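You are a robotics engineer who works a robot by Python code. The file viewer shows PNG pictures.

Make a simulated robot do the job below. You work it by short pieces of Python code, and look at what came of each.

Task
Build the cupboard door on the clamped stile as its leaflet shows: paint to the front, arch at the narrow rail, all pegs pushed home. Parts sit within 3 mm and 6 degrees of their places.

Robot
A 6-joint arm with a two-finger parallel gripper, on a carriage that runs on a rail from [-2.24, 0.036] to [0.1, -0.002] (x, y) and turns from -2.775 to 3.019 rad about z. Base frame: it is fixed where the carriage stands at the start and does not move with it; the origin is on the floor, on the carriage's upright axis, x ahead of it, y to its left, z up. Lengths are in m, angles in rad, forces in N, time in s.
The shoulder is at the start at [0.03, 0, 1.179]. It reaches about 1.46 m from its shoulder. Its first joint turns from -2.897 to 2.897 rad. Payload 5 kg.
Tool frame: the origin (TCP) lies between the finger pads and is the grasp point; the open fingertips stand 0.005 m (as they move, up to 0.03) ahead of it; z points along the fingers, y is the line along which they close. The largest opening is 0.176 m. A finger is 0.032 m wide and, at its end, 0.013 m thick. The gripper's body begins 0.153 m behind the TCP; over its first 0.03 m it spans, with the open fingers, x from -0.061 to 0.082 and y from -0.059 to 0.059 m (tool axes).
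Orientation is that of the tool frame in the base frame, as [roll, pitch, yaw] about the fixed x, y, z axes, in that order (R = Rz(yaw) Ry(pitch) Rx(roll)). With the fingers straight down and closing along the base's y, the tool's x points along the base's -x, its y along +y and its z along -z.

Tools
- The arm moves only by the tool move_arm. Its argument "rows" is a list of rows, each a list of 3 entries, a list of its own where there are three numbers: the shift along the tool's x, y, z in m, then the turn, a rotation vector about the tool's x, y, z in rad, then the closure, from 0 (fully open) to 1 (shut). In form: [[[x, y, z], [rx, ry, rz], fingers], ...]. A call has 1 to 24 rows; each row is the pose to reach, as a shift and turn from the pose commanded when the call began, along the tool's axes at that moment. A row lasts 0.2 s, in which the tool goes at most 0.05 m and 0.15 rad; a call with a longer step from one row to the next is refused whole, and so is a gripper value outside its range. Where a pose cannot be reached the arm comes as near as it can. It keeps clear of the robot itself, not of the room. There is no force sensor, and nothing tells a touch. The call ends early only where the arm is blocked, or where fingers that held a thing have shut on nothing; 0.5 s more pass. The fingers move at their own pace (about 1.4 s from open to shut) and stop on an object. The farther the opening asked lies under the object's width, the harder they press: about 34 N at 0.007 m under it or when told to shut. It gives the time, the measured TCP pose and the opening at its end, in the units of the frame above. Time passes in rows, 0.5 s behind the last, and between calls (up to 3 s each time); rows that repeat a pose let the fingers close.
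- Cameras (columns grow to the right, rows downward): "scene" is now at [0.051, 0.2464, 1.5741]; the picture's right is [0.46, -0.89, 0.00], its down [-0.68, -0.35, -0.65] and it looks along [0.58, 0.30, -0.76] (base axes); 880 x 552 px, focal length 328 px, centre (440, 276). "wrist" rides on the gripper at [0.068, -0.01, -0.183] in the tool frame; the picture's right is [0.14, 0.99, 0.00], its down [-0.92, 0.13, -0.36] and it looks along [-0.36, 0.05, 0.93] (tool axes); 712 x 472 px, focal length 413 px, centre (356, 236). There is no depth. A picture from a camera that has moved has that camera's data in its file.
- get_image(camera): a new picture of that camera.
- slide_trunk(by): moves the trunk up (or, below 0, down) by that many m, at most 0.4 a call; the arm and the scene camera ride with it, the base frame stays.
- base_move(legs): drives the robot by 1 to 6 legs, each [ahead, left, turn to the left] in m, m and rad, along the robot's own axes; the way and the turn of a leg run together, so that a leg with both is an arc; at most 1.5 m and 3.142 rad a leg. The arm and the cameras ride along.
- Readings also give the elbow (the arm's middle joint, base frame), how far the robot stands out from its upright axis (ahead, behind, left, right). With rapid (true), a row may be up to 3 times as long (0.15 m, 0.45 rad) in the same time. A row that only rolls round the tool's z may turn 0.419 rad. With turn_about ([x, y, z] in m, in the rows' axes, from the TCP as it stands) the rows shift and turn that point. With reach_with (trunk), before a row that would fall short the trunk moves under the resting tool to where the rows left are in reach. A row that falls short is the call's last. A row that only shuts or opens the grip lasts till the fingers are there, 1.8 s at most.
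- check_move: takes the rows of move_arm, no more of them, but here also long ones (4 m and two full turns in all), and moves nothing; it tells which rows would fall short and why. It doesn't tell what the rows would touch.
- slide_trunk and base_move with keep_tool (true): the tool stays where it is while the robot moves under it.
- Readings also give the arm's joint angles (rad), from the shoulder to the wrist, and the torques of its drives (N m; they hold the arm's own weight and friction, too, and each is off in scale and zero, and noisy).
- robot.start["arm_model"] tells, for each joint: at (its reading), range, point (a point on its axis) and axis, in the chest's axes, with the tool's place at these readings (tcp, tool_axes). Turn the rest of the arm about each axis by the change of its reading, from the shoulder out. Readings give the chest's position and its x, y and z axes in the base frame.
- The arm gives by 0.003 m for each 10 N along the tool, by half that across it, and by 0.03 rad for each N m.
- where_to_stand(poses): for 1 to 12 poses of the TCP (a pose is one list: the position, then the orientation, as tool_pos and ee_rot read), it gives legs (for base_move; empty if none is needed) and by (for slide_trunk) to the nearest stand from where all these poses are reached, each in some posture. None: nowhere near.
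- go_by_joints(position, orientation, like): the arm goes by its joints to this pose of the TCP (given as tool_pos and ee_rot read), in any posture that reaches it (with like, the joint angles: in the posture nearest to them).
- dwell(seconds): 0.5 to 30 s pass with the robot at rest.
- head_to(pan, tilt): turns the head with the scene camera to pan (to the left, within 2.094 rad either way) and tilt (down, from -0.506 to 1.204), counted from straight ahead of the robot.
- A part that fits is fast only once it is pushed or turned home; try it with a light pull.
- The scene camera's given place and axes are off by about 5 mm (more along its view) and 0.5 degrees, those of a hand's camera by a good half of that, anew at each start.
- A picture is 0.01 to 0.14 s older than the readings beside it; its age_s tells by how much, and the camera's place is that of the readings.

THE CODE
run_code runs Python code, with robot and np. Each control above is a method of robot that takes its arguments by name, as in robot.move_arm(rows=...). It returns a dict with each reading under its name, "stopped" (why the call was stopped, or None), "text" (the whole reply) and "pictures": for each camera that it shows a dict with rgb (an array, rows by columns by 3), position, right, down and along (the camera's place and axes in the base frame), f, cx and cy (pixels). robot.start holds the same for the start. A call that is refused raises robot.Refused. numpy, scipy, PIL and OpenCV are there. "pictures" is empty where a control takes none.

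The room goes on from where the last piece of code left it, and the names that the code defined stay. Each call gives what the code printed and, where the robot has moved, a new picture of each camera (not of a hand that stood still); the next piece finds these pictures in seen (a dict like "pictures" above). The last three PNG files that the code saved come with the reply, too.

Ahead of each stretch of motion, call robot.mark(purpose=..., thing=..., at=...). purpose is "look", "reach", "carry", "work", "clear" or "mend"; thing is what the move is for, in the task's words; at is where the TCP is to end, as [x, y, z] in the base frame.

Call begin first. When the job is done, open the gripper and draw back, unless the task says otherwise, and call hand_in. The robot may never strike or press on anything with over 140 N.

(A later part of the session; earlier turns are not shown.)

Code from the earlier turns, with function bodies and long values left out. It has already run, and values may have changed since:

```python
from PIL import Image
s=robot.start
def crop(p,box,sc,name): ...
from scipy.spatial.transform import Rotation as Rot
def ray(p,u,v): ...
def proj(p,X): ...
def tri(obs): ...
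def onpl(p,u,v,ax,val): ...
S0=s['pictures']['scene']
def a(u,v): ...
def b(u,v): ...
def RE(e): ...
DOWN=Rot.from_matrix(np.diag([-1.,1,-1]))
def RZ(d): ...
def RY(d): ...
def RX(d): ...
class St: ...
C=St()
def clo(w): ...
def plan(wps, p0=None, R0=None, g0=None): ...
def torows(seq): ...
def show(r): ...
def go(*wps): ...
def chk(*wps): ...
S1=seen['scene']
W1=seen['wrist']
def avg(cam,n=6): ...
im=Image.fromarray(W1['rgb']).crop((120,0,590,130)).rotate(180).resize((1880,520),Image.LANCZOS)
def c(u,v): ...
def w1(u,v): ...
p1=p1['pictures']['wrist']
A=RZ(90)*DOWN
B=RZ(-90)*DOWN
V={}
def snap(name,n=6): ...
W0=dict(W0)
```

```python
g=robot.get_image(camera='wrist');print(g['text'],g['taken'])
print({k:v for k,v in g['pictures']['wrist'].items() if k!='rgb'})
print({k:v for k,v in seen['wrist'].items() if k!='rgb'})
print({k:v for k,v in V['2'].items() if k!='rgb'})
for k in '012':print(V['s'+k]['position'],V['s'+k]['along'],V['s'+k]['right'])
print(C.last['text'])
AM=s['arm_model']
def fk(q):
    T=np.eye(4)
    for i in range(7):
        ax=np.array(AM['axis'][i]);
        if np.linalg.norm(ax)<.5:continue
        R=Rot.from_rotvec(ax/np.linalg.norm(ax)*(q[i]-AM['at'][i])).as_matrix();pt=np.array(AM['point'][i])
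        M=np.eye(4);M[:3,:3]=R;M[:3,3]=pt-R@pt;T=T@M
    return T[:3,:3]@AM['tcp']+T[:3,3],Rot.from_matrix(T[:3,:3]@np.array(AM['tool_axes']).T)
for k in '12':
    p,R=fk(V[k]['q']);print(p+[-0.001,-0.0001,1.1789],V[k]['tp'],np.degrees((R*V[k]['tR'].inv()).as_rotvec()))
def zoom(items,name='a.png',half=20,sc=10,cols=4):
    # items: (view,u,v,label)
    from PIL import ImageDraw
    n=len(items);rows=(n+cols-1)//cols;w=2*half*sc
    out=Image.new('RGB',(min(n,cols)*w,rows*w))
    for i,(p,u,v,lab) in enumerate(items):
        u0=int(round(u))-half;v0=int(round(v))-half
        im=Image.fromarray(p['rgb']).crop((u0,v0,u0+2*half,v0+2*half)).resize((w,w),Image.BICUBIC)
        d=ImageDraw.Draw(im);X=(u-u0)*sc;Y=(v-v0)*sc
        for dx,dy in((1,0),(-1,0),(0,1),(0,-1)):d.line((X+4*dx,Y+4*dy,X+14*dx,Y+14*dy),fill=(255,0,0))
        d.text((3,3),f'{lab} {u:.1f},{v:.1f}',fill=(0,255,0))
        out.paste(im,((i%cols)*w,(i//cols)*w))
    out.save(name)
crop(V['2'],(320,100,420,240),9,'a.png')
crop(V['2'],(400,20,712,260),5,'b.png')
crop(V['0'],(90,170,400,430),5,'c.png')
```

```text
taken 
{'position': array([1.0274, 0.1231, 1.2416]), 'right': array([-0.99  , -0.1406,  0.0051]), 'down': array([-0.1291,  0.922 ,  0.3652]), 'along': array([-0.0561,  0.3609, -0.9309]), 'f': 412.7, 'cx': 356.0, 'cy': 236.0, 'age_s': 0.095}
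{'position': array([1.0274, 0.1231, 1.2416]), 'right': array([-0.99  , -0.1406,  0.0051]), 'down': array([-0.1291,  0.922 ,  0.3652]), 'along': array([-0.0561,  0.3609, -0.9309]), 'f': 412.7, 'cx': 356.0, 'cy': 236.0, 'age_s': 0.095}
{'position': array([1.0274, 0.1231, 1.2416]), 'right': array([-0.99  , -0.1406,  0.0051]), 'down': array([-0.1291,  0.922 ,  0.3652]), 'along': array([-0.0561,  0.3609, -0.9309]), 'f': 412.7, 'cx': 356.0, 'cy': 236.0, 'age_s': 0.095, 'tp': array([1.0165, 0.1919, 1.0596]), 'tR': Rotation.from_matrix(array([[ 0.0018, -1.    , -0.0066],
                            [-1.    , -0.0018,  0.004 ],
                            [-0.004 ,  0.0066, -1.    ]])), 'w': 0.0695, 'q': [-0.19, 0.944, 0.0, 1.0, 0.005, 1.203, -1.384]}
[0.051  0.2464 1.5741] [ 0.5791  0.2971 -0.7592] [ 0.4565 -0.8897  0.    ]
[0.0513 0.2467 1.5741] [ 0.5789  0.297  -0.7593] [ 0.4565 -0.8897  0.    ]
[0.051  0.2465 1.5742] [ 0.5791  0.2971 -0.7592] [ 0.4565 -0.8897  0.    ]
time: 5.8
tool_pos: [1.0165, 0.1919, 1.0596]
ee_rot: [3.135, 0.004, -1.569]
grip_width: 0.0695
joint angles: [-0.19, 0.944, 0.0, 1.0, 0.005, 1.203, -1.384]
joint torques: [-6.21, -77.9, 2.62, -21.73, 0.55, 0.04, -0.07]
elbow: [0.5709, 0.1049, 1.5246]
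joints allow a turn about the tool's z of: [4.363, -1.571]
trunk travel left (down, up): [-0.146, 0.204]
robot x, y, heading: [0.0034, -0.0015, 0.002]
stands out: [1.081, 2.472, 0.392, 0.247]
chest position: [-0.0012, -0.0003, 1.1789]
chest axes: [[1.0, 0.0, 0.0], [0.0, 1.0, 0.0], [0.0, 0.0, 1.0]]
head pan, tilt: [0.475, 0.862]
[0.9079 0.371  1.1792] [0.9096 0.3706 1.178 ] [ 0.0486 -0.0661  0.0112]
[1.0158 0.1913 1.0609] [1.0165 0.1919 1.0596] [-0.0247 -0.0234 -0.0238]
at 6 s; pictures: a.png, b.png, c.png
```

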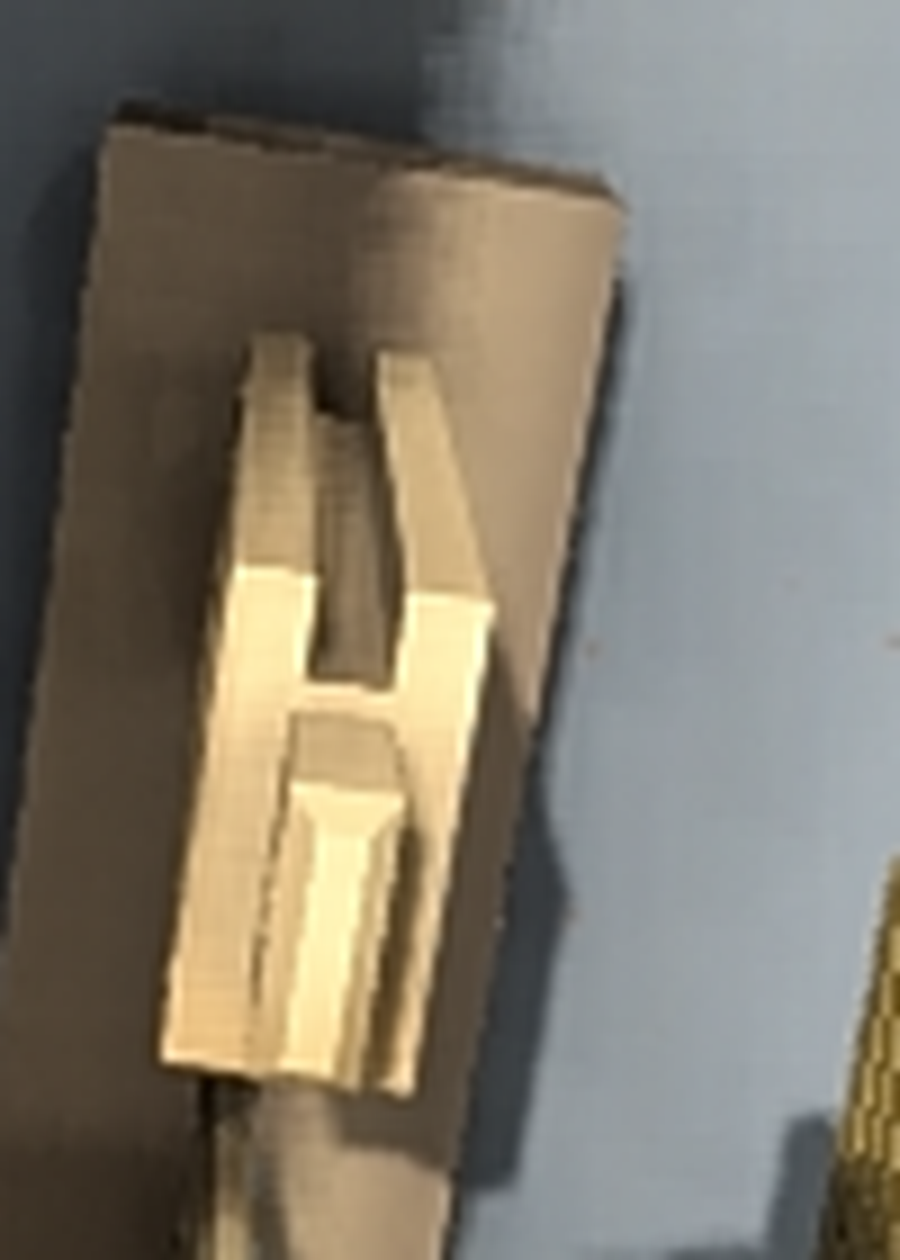

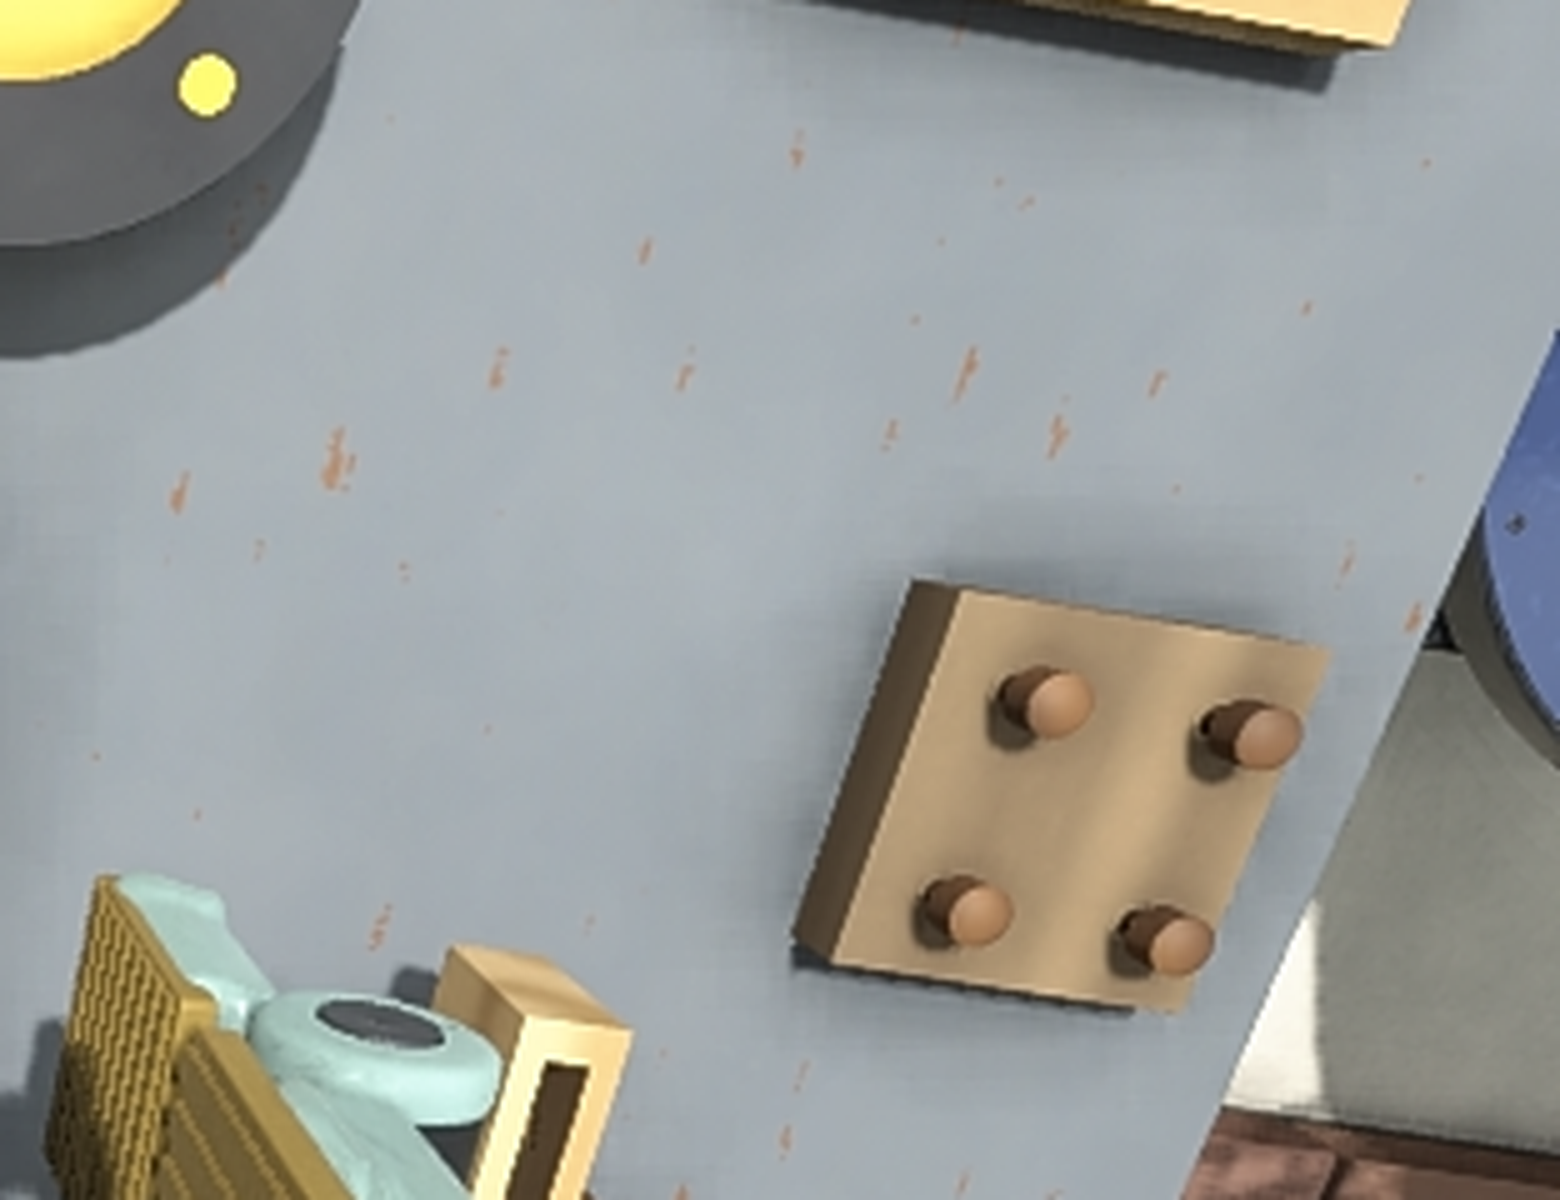

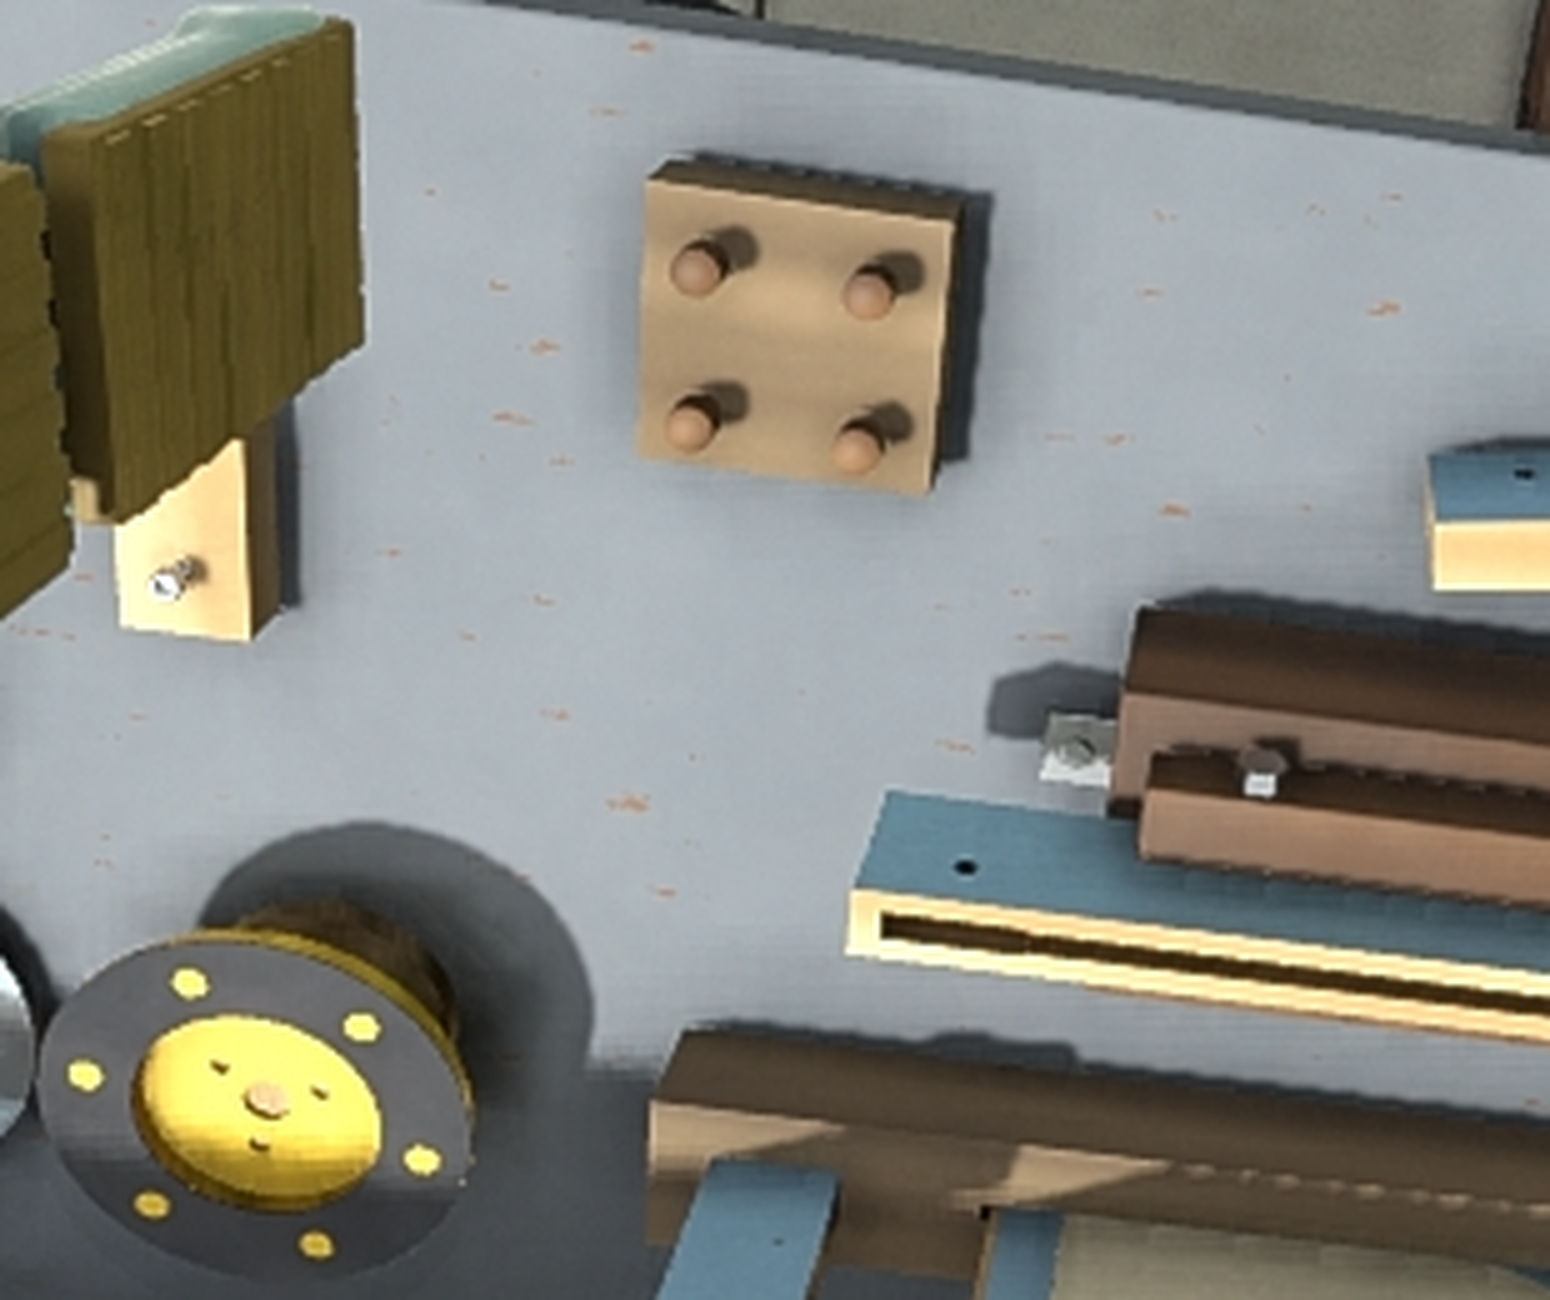

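```python
from scipy.optimize import least_squares
O={}  # name -> {view:(u,v,sig)}
def add(n,k,u,v,org=(0,0),sc=1,sig=0.5):O.setdefault(n,{})[k]=(org[0]+u/sc,org[1]+v/sc,sig)
for n,(p0,p2) in dict(bk00=((647,180),(1331,652)),bk01=((953,222),(1183,1014)),bk11=((930,494),(833,960)),bk10=((637,455),(962,591)),
 pg00=((695,272),(1271,738)),pg01=((869,296),(1184,945)),pg10=((688,428),(1061,704)),pg11=((857,451),(980,914)),
 yd1=((361,1027),(208,85)),yd2=((422,1160),(-73,145)),t1=((629,803),(337,463)),t2=((665,892),(179,496)),t3=((557,714),(498,371)),t4=((467,636),(645,251)),
 t5=((392,552),(797,154)),t6=((544,347),(1058,434)),t7=((498,286),(1157,381)),t8=((431,191),(1306,307)),t9=((641,46),(1413,618)),t10=((543,600),(685,376)),
 sFR=((850,889),(633,1031)),sBR=((845,953),(526,1016)),sFRb=((888,791),(547,957)),mFR=((882,911),(589,1066)),mBR=((880,938),(546,1060))).items():
    add(n,'0',*p0,(90,170),5);add(n,'2',*p2,(400,20),5)
add('sFL','0',898,588,(190,180),3);add('sBL','0',888,625,(190,180),3);add('sFL','2',1122,1169,sc=2.5);add('sBL','2',1082,1163,sc=2.5)
add('rkFR','0',651,1100,(90,170),5);add('rkFR','2',626,203,(320,100),9)
add('nFR','2',493,603,(320,100),9);add('nFL','2',412,1094,(320,100),9);add('nBL','2',162,1060,(320,100),9);add('nBR','2',231,566,(320,100),9)
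for n,uv in dict(nFR=(1799,240),nFL=(1622,238),nBL=(1595,168)).items():add(n,'1',*uv,(590,130),-4)
for n,(p1,p2) in dict(lf1=((1534,1093),(642,314)),lf2=((1501,1070),(625,349)),lf3=((1484,845),(426,383)),lf4=((1484,867),(450,381)),lf5=((1502,597),(56,388)),lf6=((1135,591),(119,900)),lf7=((1134,1060),(588,953))).items():
    add(n,'1',*p1,(545,400),-4);add(n,'2',*p2,sc=2.5)
for n,(p0,p1) in dict(sp1=((627,831),(708,384)),sp2=((348,789),(1240,416)),sp3=((450,752),(1044,482)),sp4=((441,769),(1063,456)),sp5=((570,837),(817,370)),sp6=((538,854),(880,342))).items():
    add(n,'0',*p0,(190,180),3);add(n,'1',*p1,(590,130),-4)
add('hL','0',848,560,(190,180),3);add('hR','0',966,867,(90,170),5)
for n,uv in dict(hL=(496,484),hR=(964,635),sFR=(1036,624),sFL=(467,448),sFRb=(1005,690),nFL=(1153,355),nFR=(1236,376),sp1=(726,340),sp6=(806,332),yd1=(1333,661),yd2=(1312,594),pg01=(958,920),pg00=(1053,953),pg10=(1076,885),pg11=(984,853)).items():add(n,'s1',*uv,(400,140),6,0.6)
def camR(p):return Rot.from_matrix(np.stack([p['right'],p['down'],p['along']],1))
def mkcam(p,pos,R):
    q=dict(p);M=R.as_matrix();q.update(position=pos,right=M[:,0],down=M[:,1],along=M[:,2]);return q
def nominal():
    ks=[k for k in V if k[0]!='s']
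    return np.mean([V[k]['tR'].inv().apply(V[k]['position']-V[k]['tp']) for k in ks],0),Rot.concatenate([V[k]['tR'].inv()*camR(V[k]) for k in ks]).mean()
def toolest(k):
    mp,mR=nominal();p=V[k]
    R2=camR(p)*mR.inv();R=Rot.concatenate([R2,p['tR']]).mean()
    return (p['position']-R.apply(mp)+p['tp'])/2,R
K={};P={};MT=St()
def bundle(verbose=True):
    mp,mR=nominal()
    names=[n for n in O if len(O[n])>=2]
    ks=sorted({k for n in names for k in O[n]});wk=[k for k in ks if k[0]!='s']
    T={k:toolest(k) for k in wk}
    X0=np.array([tri([(V[k],u,v) for k,(u,v,_) in O[n].items()])[0] for n in names])
    idx={k:[i for i,n in enumerate(names) if k in O[n]] for k in ks}
    ob={k:np.array([O[names[i]][k] for i in idx[k]]) for k in ks}
    nc=12+6*len(wk)
    def cams(x):
        out={}
        m_p=mp+x[:3]*1e-3;m_R=mR*Rot.from_rotvec(x[3:6]*1e-3)
        for k in ks:
            if k[0]=='s':out[k]=mkcam(V[k],V[k]['position']+x[6:9]*1e-3,camR(V[k])*Rot.from_rotvec(x[9:12]*1e-3))
            else:
                j=12+6*wk.index(k);tp=T[k][0]+x[j:j+3]*1e-3;tR=Rot.from_rotvec(x[j+3:j+6]*1e-3)*T[k][1]
                out[k]=mkcam(V[k],tp+tR.apply(m_p),tR*m_R);out[k]['tp']=tp;out[k]['tR']=tR
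        return out,m_p,m_R
    sg=np.array([3]*3+[5]*3+[6]*3+[9]*3+([0.5]*3+[1.0]*3)*len(wk))
    def res(x):
        cs=cams(x)[0];X=X0+x[nc:].reshape(-1,3)*1e-3
        return np.concatenate([x[:nc]/sg]+[((proj(cs[k],X[idx[k]])-ob[k][:,:2])/ob[k][:,2:]).ravel() for k in ks])
    sol=least_squares(res,np.zeros(nc+3*len(names)),loss='soft_l1',f_scale=2)
    x=sol.x;cs,MT.p,MT.R=cams(x);K.update(cs);MT.s=x[6:12]*1e-3
    sd=np.sqrt(np.diag(np.linalg.inv(sol.jac.T@sol.jac)))
    print('mount',x[:6].round(1),'sd',sd[:6].round(1),MT.p,'scene',x[6:12].round(1),'cost',sol.cost)
    for j,k in enumerate(wk):print(' view',k,x[12+6*j:18+6*j].round(1))
    for i,n in enumerate(names):
        P[n]=X0[i]+x[nc+3*i:nc+3*i+3]*1e-3
        e=max(np.linalg.norm(proj(cs[k],P[n])-O[n][k][:2]) for k in O[n])
        if verbose is True or e>1.2 or (verbose and n.startswith(verbose)):print(n,P[n],sd[nc+3*i:nc+3*i+3].round(1),'e %.1f'%e)
def cal(k):
    if k[0]=='s':return mkcam(V[k],V[k]['position']+MT.s[:3],camR(V[k])*Rot.from_rotvec(MT.s[3:]))
    tp,tR=toolest(k);q=mkcam(V[k],tp+tR.apply(MT.p),tR*MT.R);q['tp']=tp;q['tR']=tR;return q
bundle()
```

```text
mount [-0.7  3.8 -2.3  6.9  1.   4.1] sd [1.6 1.3 1.7 2.7 2.  1.7] [ 0.0678 -0.0059 -0.1848] scene [ 7.   2.3 -3.8  0.  -4.   2.4] cost 265.25747840064395
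 view 0 [ 0.1 -0.1 -0.3 -0.1  0.   0. ]
 view 1 [-0.2  0.3  0.5  0.1  0.1 -0.4]
 view 2 [ 0.1 -0.2 -0.1 -0.2  0.3  0.2]
bk00 [0.6965 0.1487 0.8208] [1.1 1.5 3.5] e 0.2
bk01 [0.6971 0.228  0.8212] [1.1 1.3 3.5] e 0.0
bk11 [0.7767 0.2268 0.8205] [0.9 1.2 3.6] e 0.3
bk10 [0.7758 0.1473 0.8206] [0.9 1.5 3.5] e 0.2
pg00 [0.7139 0.1659 0.8367] [1.  1.5 3.4] e 0.4
pg01 [0.7144 0.2099 0.8362] [1.  1.3 3.4] e 0.6
pg10 [0.7581 0.1651 0.8366] [0.9 1.4 3.4] e 0.0
pg11 [0.7588 0.2092 0.8362] [0.9 1.3 3.4] e 0.3
yd1 [0.9523 0.0811 0.8521] [0.9 1.7 3.5] e 0.3
yd2 [0.9987 0.0972 0.8523] [1.  1.7 3.5] e 0.3
t1 [0.9019 0.1411 0.8018] [0.9 1.5 3.7] e 0.2
t2 [0.9329 0.1522 0.8016] [0.9 1.5 3.7] e 0.0
t3 [0.8735 0.1191 0.8015] [0.9 1.6 3.7] e 0.1
t4 [0.8504 0.093  0.8017] [0.9 1.7 3.6] e 0.1
t5 [0.8256 0.0717 0.8013] [0.9 1.8 3.6] e 0.1
t6 [0.7556 0.1152 0.8013] [1.  1.7 3.6] e 0.1
t7 [0.7392 0.1025 0.8012] [1.1 1.7 3.6] e 0.0
t8 [0.7142 0.0847 0.8008] [1.1 1.8 3.6] e 0.1
t9 [0.6666 0.1406 0.8008] [1.2 1.6 3.6] e 0.3
t10 [0.8354 0.1149 0.8015] [0.9 1.6 3.6] e 0.0
sFR [0.8526 0.2256 0.897 ] [0.8 1.2 3.2] e 1.3
sBR [0.8723 0.2255 0.8966] [0.8 1.2 3.2] e 0.2
sFRb [0.8523 0.2261 0.8526] [0.8 1.2 3.4] e 0.6
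mFR [0.8582 0.2337 0.8961] [0.8 1.1 3.2] e 0.2
mBR [0.8664 0.2336 0.8963] [0.8 1.1 3.2] e 0.3
sFL [0.8571 0.5256 0.8959] [0.8 0.9 3.3] e 0.2
sBL [0.8764 0.5252 0.896 ] [0.9 1.1 3.4] e 0.7
rkFR [0.9832 0.1591 0.8351] [0.9 1.4 3.6] e 0.1
nFR [1.0013 0.1779 0.966 ] [0.9 1.3 2.9] e 0.2
nFL [1.0016 0.2177 0.9652] [0.9 1.1 2.9] e 0.2
nBL [1.0216 0.2173 0.966 ] [1.  1.1 2.9] e 0.0
lf1 [1.0833 0.1625 0.9591] [1.2 1.3 3.1] e 0.2
lf2 [1.0862 0.1715 0.9645] [1.2 1.3 3.1] e 0.3
lf3 [1.1169 0.1756 1.0173] [1.4 1.3 2.9] e 0.3
lf4 [1.1138 0.1756 1.0121] [1.4 1.3 2.9] e 0.4
lf5 [1.1509 0.1707 1.0771] [1.6 1.3 2.7] e 0.0
lf6 [1.1539 0.2716 1.0765] [1.6 1.  2.5] e 0.4
lf7 [1.0667 0.2871 1.0598] [1.2 1.1 2.6] e 62.8
sp1 [1.0082 0.4311 0.9004] [3.2 1.1 5.2] e 0.3
sp2 [1.0059 0.2978 0.8949] [2.7 1.  4.7] e 0.2
sp3 [1.0074 0.3455 0.8653] [2.9 0.9 5.1] e 0.0
sp4 [1.0065 0.3412 0.8772] [2.9 0.9 5. ] e 0.2
sp5 [1.0071 0.4034 0.9079] [3.3 0.9 5.2] e 0.0
sp6 [1.0064 0.3877 0.9195] [3.1 0.8 4.9] e 0.5
hL [0.8588 0.5085 0.8776] [5.7 3.3 8. ] e 0.2
hR [0.8531 0.2527 0.881 ] [5.1 1.4 7.2] e 0.4
at 6 s; pictures: none, as the robot has not moved
```

```python
del O['lf7']
crop(V['2'],(190,160,510,360),5.5,'a.png')
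crop(V['1'],(0,160,180,360),7,'b.png')
crop(V['1'],(510,210,712,430),7,'c.png')
```

```text
at 6 s; pictures: a.png, b.png, c.png
```

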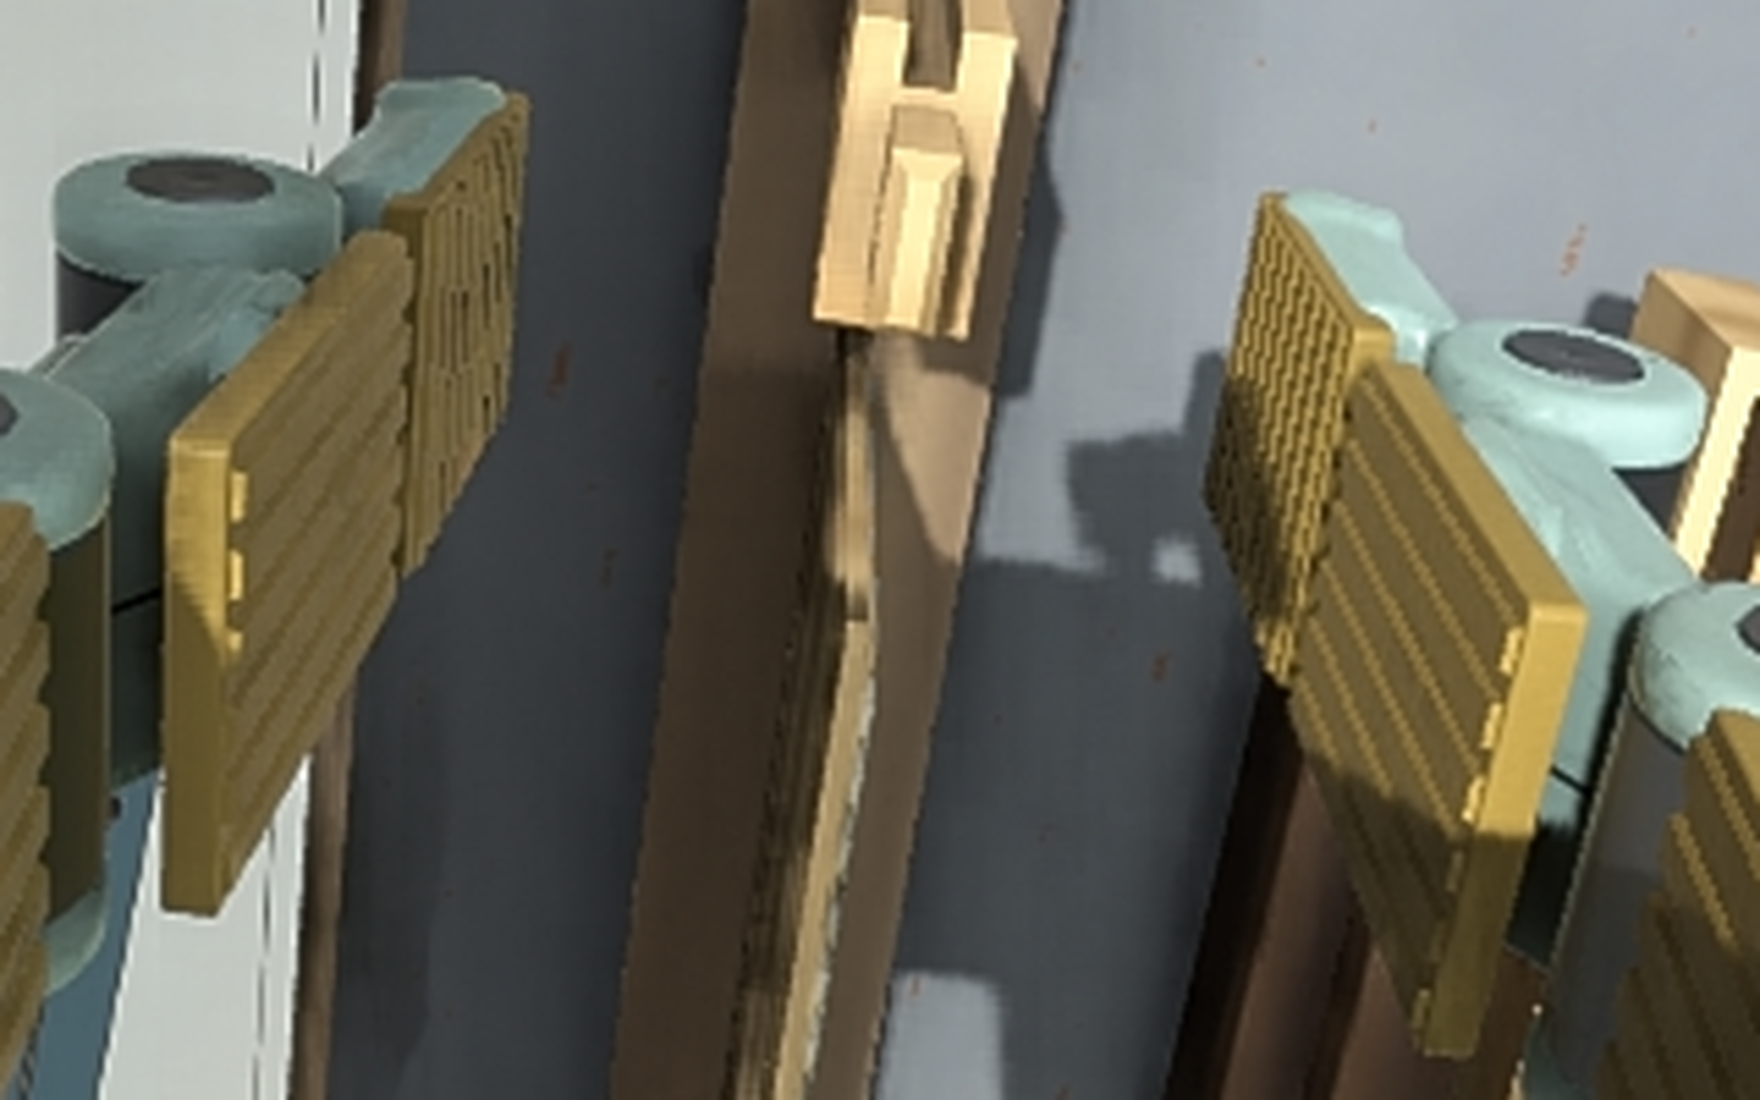

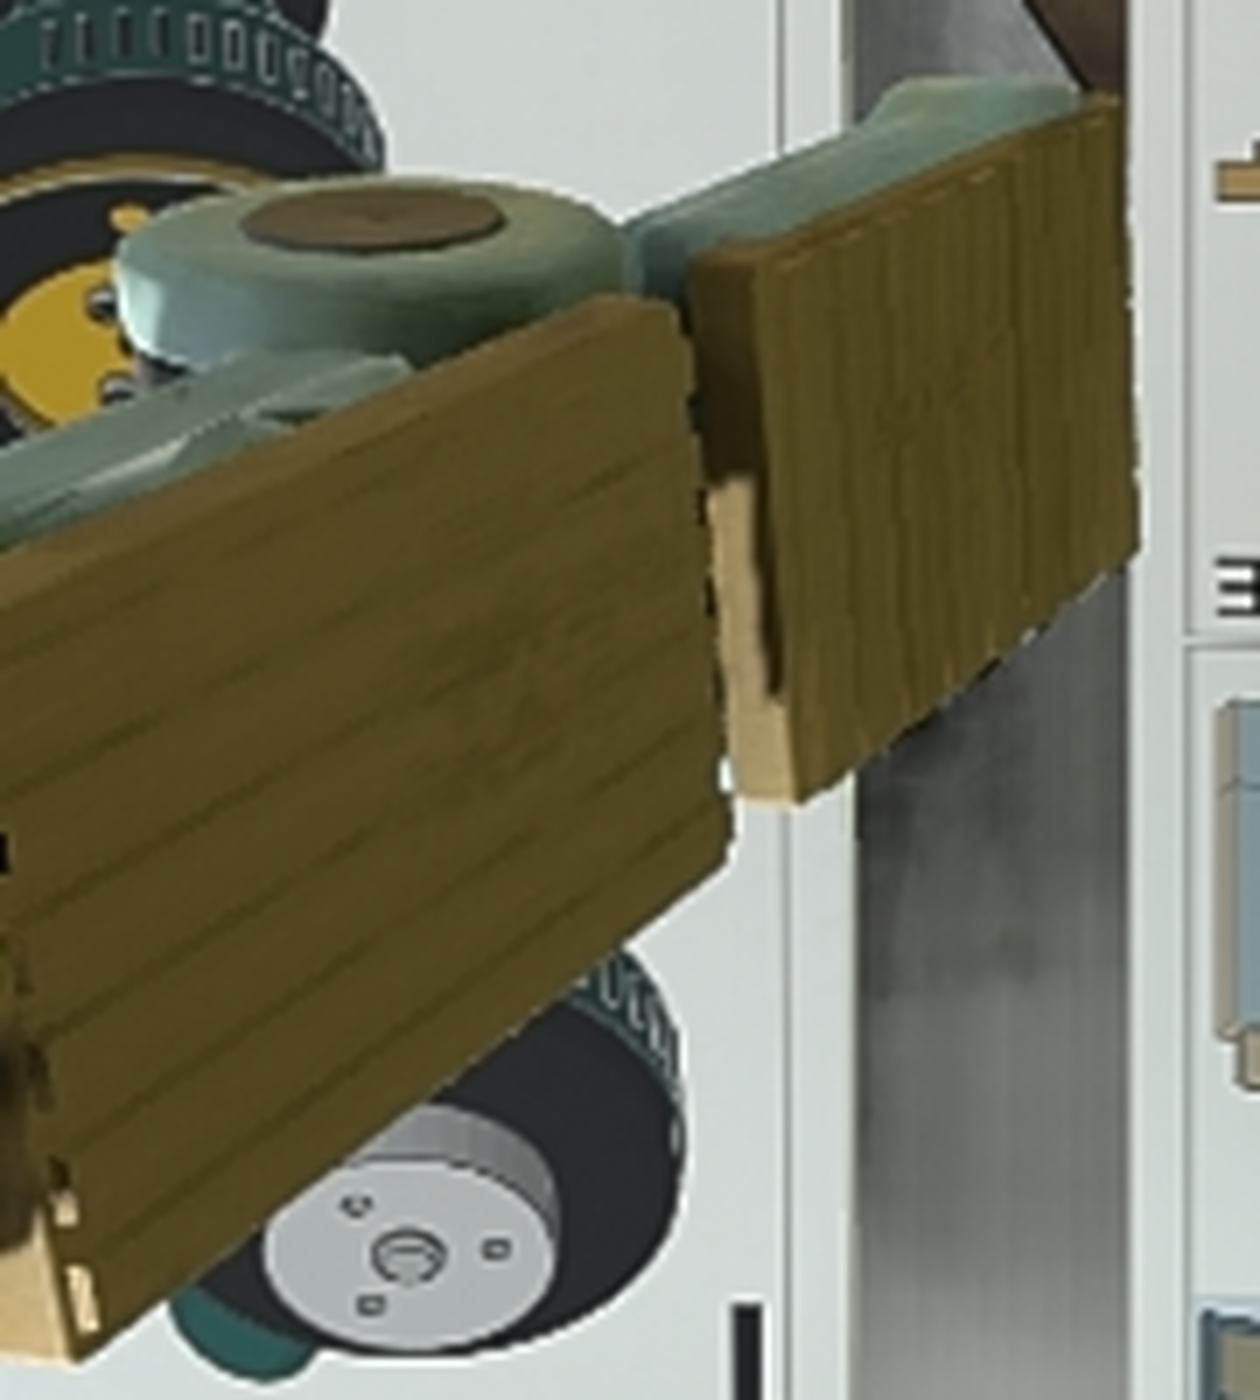

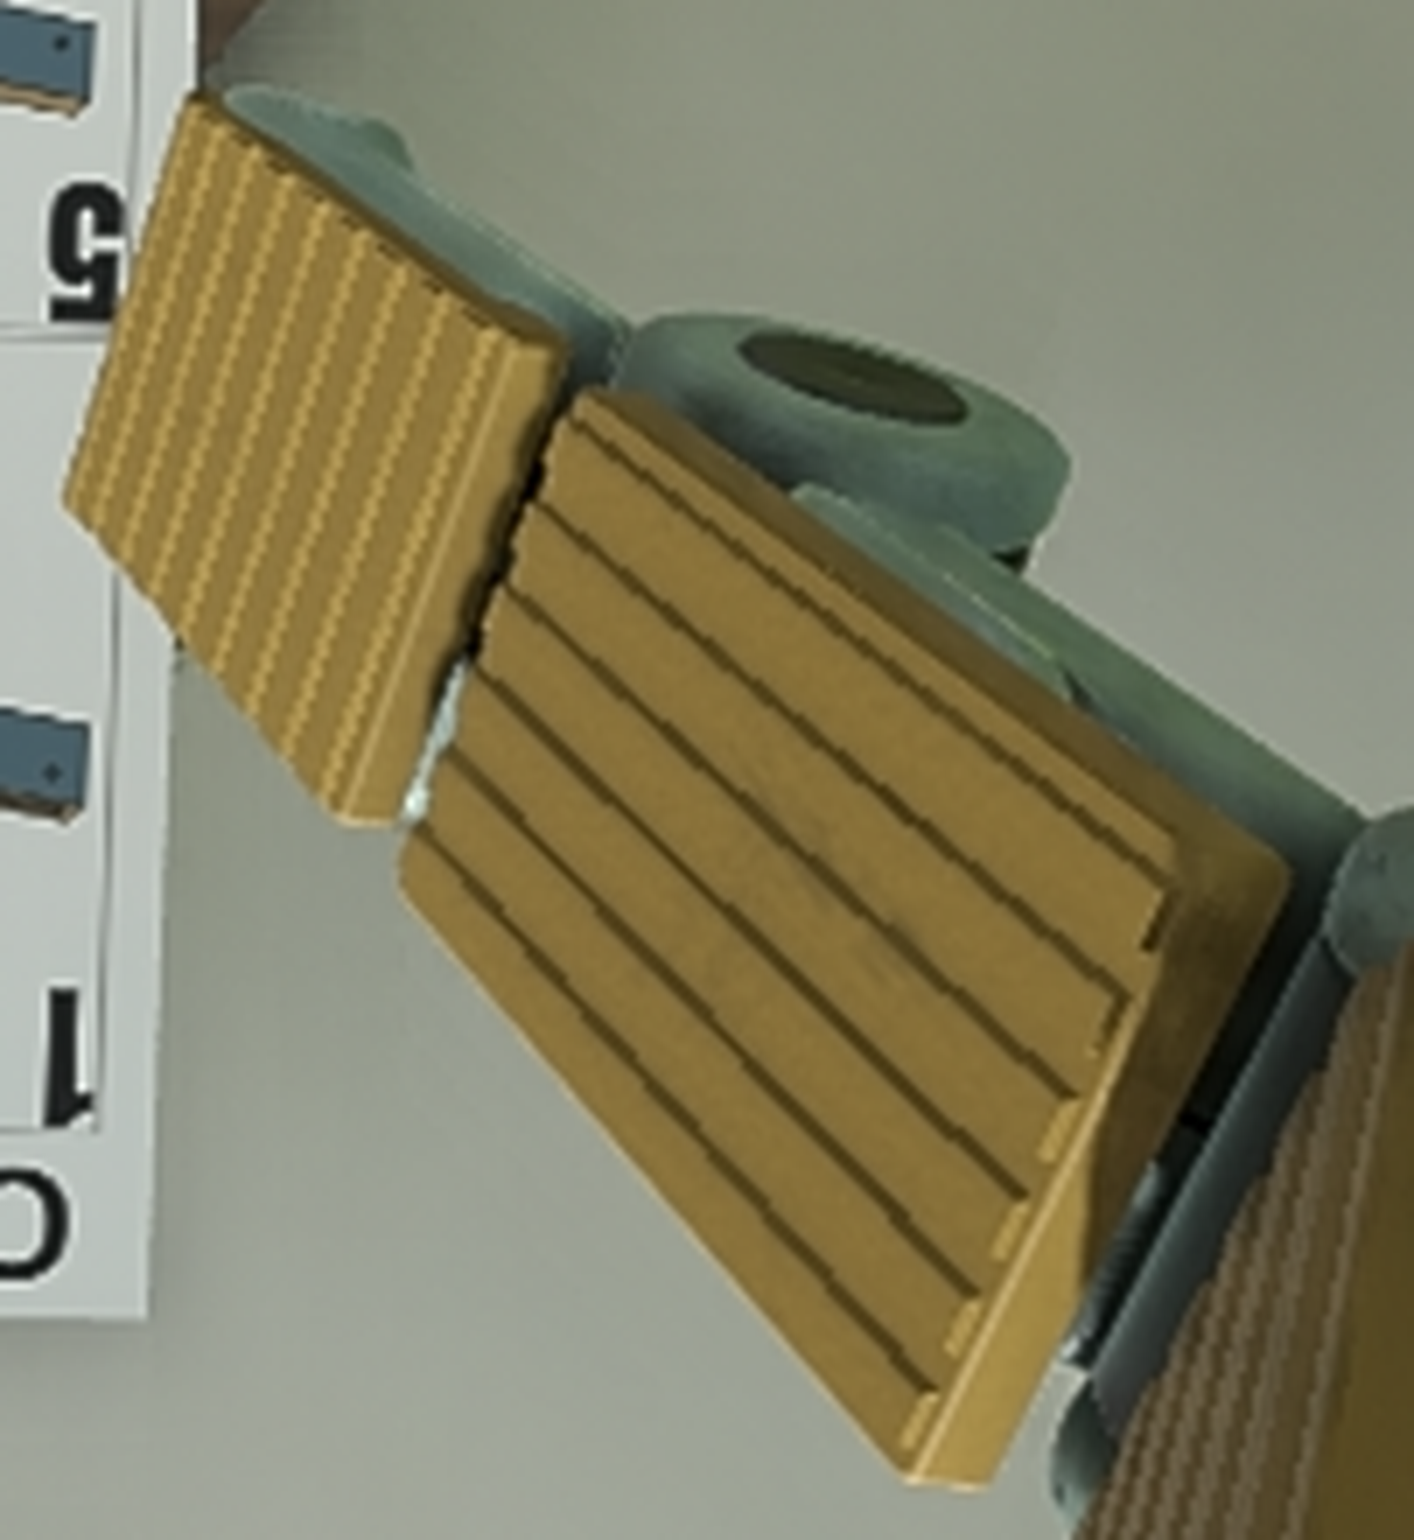

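```python
def toolcam(m_p=None,m_R=None):return mkcam(V['2'],MT.p if m_p is None else m_p,MT.R if m_R is None else m_R)
def px(org,sc,l):return [(org[0]+u/sc,org[1]+v/sc) for u,v in l]
# rectangles: near-left, far-left, near-right, far-right
PAD=[(0.1758,px((0,160),7,[(1119,98),(1140,548)])+px((510,210),7,[(190,95),(62,503)])),
     (0.1758,px((0,160),7,[(755,262),(799,806)])+px((510,210),7,[(515,342),(338,822)])),
     (0.0695,px((190,160),5.5,[(528,98),(507,410),(1262,196),(1203,497)])),
     (0.0695,px((190,160),5.5,[(420,208),(409,577),(1355,328),(1270,675)]))]
tc=toolcam()
for w,c4 in PAD:print([onpl(tc,*uv,1,sg*w/2) for uv,sg in zip(c4,(-1,-1,1,1))])
def padres(m_p,m_R):
    tc=toolcam(m_p,m_R);o=[]
    for w,c4 in PAD:
        a_,b_,c_,d_=[onpl(tc,*uv,1,sg*(w/2+0.0004)) for uv,sg in zip(c4,(-1,-1,1,1))]
        z=(a_[2]+b_[2]+c_[2]+d_[2])/4;h=(a_[0]-b_[0]+c_[0]-d_[0])/4
        X=np.array([[h,-w/2-.0004,z],[-h,-w/2-.0004,z],[h,w/2+.0004,z],[-h,w/2+.0004,z]])
        o.append(((proj(tc,X)-c4)/0.8).ravel())
    return np.concatenate(o)
def bundle(verbose=True):
    mp,mR=nominal()
    names=[n for n in O if len(O[n])>=2]
    ks=sorted({k for n in names for k in O[n]});wk=[k for k in ks if k[0]!='s']
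    T={k:toolest(k) for k in wk}
    X0=np.array([tri([(V[k],u,v) for k,(u,v,_) in O[n].items()])[0] for n in names])
    idx={k:[i for i,n in enumerate(names) if k in O[n]] for k in ks}
    ob={k:np.array([O[names[i]][k] for i in idx[k]]) for k in ks}
    nc=12+6*len(wk)
    def cams(x):
        out={}
        m_p=mp+x[:3]*1e-3;m_R=mR*Rot.from_rotvec(x[3:6]*1e-3)
        for k in ks:
            if k[0]=='s':out[k]=mkcam(V[k],V[k]['position']+x[6:9]*1e-3,camR(V[k])*Rot.from_rotvec(x[9:12]*1e-3))
            else:
                j=12+6*wk.index(k);tp=T[k][0]+x[j:j+3]*1e-3;tR=Rot.from_rotvec(x[j+3:j+6]*1e-3)*T[k][1]
                out[k]=mkcam(V[k],tp+tR.apply(m_p),tR*m_R);out[k]['tp']=tp;out[k]['tR']=tR
        return out,m_p,m_R
    sg=np.array([3]*3+[5]*3+[6]*3+[9]*3+([0.5]*3+[1.0]*3)*len(wk))
    cache={}
    def res(x):
        key=x[:nc].tobytes()
        if key not in cache:
            cache.clear();cs,m_p,m_R=cams(x);cache[key]=(cs,padres(m_p,m_R))
        cs,pr=cache[key];X=X0+x[nc:].reshape(-1,3)*1e-3
        return np.concatenate([x[:nc]/sg,pr]+[((proj(cs[k],X[idx[k]])-ob[k][:,:2])/ob[k][:,2:]).ravel() for k in ks])
    sol=least_squares(res,np.zeros(nc+3*len(names)),loss='soft_l1',f_scale=2,ftol=1e-5,x_scale=10.)
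    x=sol.x;cs,MT.p,MT.R=cams(x);K.update(cs);MT.s=x[6:12]*1e-3
    sd=np.sqrt(np.diag(np.linalg.inv(sol.jac.T@sol.jac)))
    print('mount',x[:6].round(1),'sd',sd[:6].round(1),MT.p,'scene',x[6:12].round(1),'cost',sol.cost)
    for j,k in enumerate(wk):print(' view',k,x[12+6*j:18+6*j].round(1))
    for i,n in enumerate(names):
        P[n]=X0[i]+x[nc+3*i:nc+3*i+3]*1e-3
        e=max(np.linalg.norm(proj(cs[k],P[n])-O[n][k][:2]) for k in O[n])
        if verbose is True or e>1.2 or (verbose and n.startswith(verbose)):print(n,P[n],sd[nc+3*i:nc+3*i+3].round(1),'e %.1f'%e)
bundle(('s','m','n','h','t1','pg','bk'))
print(padres(MT.p,MT.R).round(1))
tc=toolcam()
for w,c4 in PAD:print([onpl(tc,*uv,1,sg*(w/2+.0004)) for uv,sg in zip(c4,(-1,-1,1,1))])
```

```text
[array([ 0.0161, -0.0879, -0.0007]), array([-0.0157, -0.0879,  0.0002]), array([ 0.016 ,  0.0879, -0.0004]), array([-0.0152,  0.0879, -0.0002])]
[array([ 0.0167, -0.0879, -0.0425]), array([-0.0143, -0.0879, -0.0424]), array([ 0.0165,  0.0879, -0.0426]), array([-0.0141,  0.0879, -0.0423])]
[array([ 0.016 , -0.0348,  0.0236]), array([-0.0162, -0.0348,  0.0258]), array([0.016 , 0.0348, 0.0231]), array([-0.015 ,  0.0348,  0.023 ])]
[array([ 0.0196, -0.0348, -0.0274]), array([-0.012 , -0.0348, -0.0225]), array([ 0.0182,  0.0348, -0.0224]), array([-0.013 ,  0.0348, -0.0193])]
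mount [-2.1  4.  -2.3 11.4  0.5  4.4] sd [0.4 0.3 1.1 2.3 1.4 1.1] [ 0.0664 -0.0056 -0.1849] scene [ 6.9  2.9 -3.4 -1.9 -3.7  1.9] cost 63.8293850123718
 view 0 [ 0.2 -0.  -0.1 -0.2 -0.3  0.1]
 view 1 [-0.1  0.4  0.2  0.1 -0.1  0.1]
 view 2 [-0.1 -0.4 -0.1  0.1  0.4 -0.1]
bk00 [0.696  0.1483 0.8198] [0.8 0.9 2.1] e 0.3
bk01 [0.6967 0.2277 0.8199] [0.8 0.8 2.2] e 0.0
bk11 [0.7763 0.2265 0.8191] [0.8 0.8 2.2] e 0.3
bk10 [0.7752 0.1469 0.8195] [0.8 0.8 2.1] e 0.2
pg00 [0.7134 0.1655 0.8357] [0.8 0.8 2. ] e 0.4
pg01 [0.714  0.2096 0.8351] [0.8 0.8 2.1] e 0.7
pg10 [0.7576 0.1647 0.8356] [0.8 0.8 2. ] e 0.0
pg11 [0.7584 0.2089 0.835 ] [0.7 0.8 2. ] e 0.2
t1 [0.9014 0.1405 0.8001] [0.7 0.9 2.4] e 0.2
t10 [0.8349 0.1143 0.8001] [0.8 0.9 2.2] e 0.1
sFR [0.8523 0.2255 0.8959] [0.7 0.7 1.9] e 1.3
sBR [0.8719 0.2254 0.8954] [0.6 0.7 1.9] e 0.3
sFRb [0.8519 0.2258 0.8512] [0.7 0.7 2.1] e 0.6
mFR [0.8579 0.2336 0.8949] [0.6 0.7 1.9] e 0.1
mBR [0.8661 0.2335 0.8951] [0.6 0.7 1.9] e 0.1
sFL [0.8572 0.5257 0.8939] [0.7 0.9 2.3] e 0.2
sBL [0.8765 0.5252 0.894 ] [0.8 1.  2.3] e 0.7
nFR [1.0011 0.1779 0.9653] [0.6 0.6 1.5] e 0.4
nFL [1.0015 0.2178 0.9646] [0.6 0.6 1.5] e 0.4
nBL [1.0214 0.2173 0.9653] [0.6 0.6 1.5] e 0.1
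sp1 [1.0102 0.4316 0.8965] [3.2 0.9 4.6] e 0.1
sp2 [1.0073 0.2973 0.8916] [2.6 0.8 4.1] e 0.3
sp3 [1.0088 0.3454 0.8617] [2.8 0.7 4.5] e 0.0
sp4 [1.008  0.3411 0.8736] [2.8 0.7 4.5] e 0.2
sp5 [1.0092 0.4037 0.9039] [3.3 0.8 4.7] e 0.1
sp6 [1.0084 0.3879 0.9157] [3.1 0.7 4.3] e 0.5
hL [0.8591 0.5087 0.8753] [5.6 3.3 7.6] e 0.2
hR [0.8529 0.2524 0.8796] [5.  1.1 6.8] e 0.4
[ 0.5 -1.7 -0.7 -1.4  0.2 -1.8  0.4 -0.6  0.1  0.8 -0.3  0.3 -0.6 -0.1 -0.1  1.   0.2 -2.8 -0.6 -2.  -0.  -2.9 -0.2 -1.7  2.1  3.4 -0.9  6.2 -0.8
  3.3  0.5  7.9]
[array([ 0.0153, -0.0883,  0.0004]), array([-0.0166, -0.0883,  0.0014]), array([0.0152, 0.0883, 0.0006]), array([-0.0162,  0.0883,  0.001 ])]
[array([ 0.0157, -0.0883, -0.0415]), array([-0.0155, -0.0883, -0.0414]), array([ 0.0156,  0.0883, -0.0418]), array([-0.0152,  0.0883, -0.0414])]
[array([ 0.0148, -0.0352,  0.0267]), array([-0.0178, -0.0352,  0.029 ]), array([0.0151, 0.0352, 0.0253]), array([-0.0163,  0.0352,  0.0253])]
[array([ 0.0182, -0.0352, -0.0247]), array([-0.0139, -0.0352, -0.0197]), array([ 0.0171,  0.0352, -0.0209]), array([-0.0143,  0.0352, -0.0175])]
at 6 s; pictures: none, as the robot has not moved
```

```python
PAD=PAD[:3];bundle(('s','n'))
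def look(name):
    snap(name);K[name]=cal(name);K['s'+name]=cal('s'+name);q=K[name]
    print('est',q['tp'],'err',((q['tp']-C.p)*1e3).round(1),'rot',np.degrees((q['tR']*C.R.inv()).as_rotvec()).round(2))
    return q
YW=-0.9
A1=RZ(YW)*A;B1=RZ(YW)*B
pn=np.array([1.0112,0.1976,0.953])
robot.mark(purpose='reach',thing='narrow rail',at=pn.tolist())
r=go((pn+[0,0,0.06],A1,clo(0.055),0.03),(pn,A1,clo(0.045),0.025))
q=look('3')
crop(q,(250,90,470,330),5,'a.png')
```

```text
mount [-1.6  3.7 -2.3 10.4  1.4  4.5] sd [0.4 0.4 1.1 2.3 1.4 1.2] [ 0.0669 -0.006  -0.1848] scene [ 6.6  2.6 -3.4 -1.5 -3.9  2.2] cost 27.899926540898655
 view 0 [ 0.1 -0.1 -0.1 -0.4 -0.2  0. ]
 view 1 [-0.1  0.3  0.2  0.1 -0.1  0.1]
 view 2 [-0.  -0.2 -0.1  0.2  0.3 -0.1]
sFR [0.8522 0.2255 0.8959] [0.7 0.6 1.9] e 1.3
sBR [0.8719 0.2254 0.8954] [0.6 0.7 1.9] e 0.3
sFRb [0.8519 0.2259 0.8513] [0.7 0.7 2. ] e 0.6
sFL [0.8571 0.5258 0.8942] [0.7 0.9 2.2] e 0.2
sBL [0.8764 0.5254 0.8943] [0.8 1.  2.3] e 0.7
nFR [1.0012 0.1779 0.9651] [0.6 0.6 1.5] e 0.4
nFL [1.0015 0.2177 0.9644] [0.6 0.6 1.5] e 0.4
nBL [1.0215 0.2173 0.965 ] [0.6 0.6 1.5] e 0.1
sp1 [1.0094 0.4315 0.8975] [3.2 0.9 4.6] e 0.2
sp2 [1.0069 0.2974 0.8921] [2.6 0.8 4. ] e 0.2
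sp3 [1.0084 0.3454 0.8623] [2.8 0.7 4.5] e 0.0
sp4 [1.0075 0.3411 0.8743] [2.8 0.7 4.4] e 0.2
sp5 [1.0084 0.4036 0.9048] [3.3 0.8 4.7] e 0.1
sp6 [1.0076 0.3879 0.9166] [3.1 0.7 4.3] e 0.5
t 7.3 pos [1.0125, 0.1993, 0.9529] err mm [ 1.3  1.7 -0.1] roterr deg [ 0.05 -0.21  0.32] w 0.0454 stopped None
  q [-0.201, 1.011, 0.0, 1.094, 0.0, 1.035, -1.36] tau [-5.89, -77.63, 2.28, -19.61, 0.37, 0.05, 0.03]
est [1.0123 0.199  0.9527] err [ 1.1  1.4 -0.3] rot [ 0.05 -0.19  0.29]
at 7 s; pictures: scene, wrist, a.png
```

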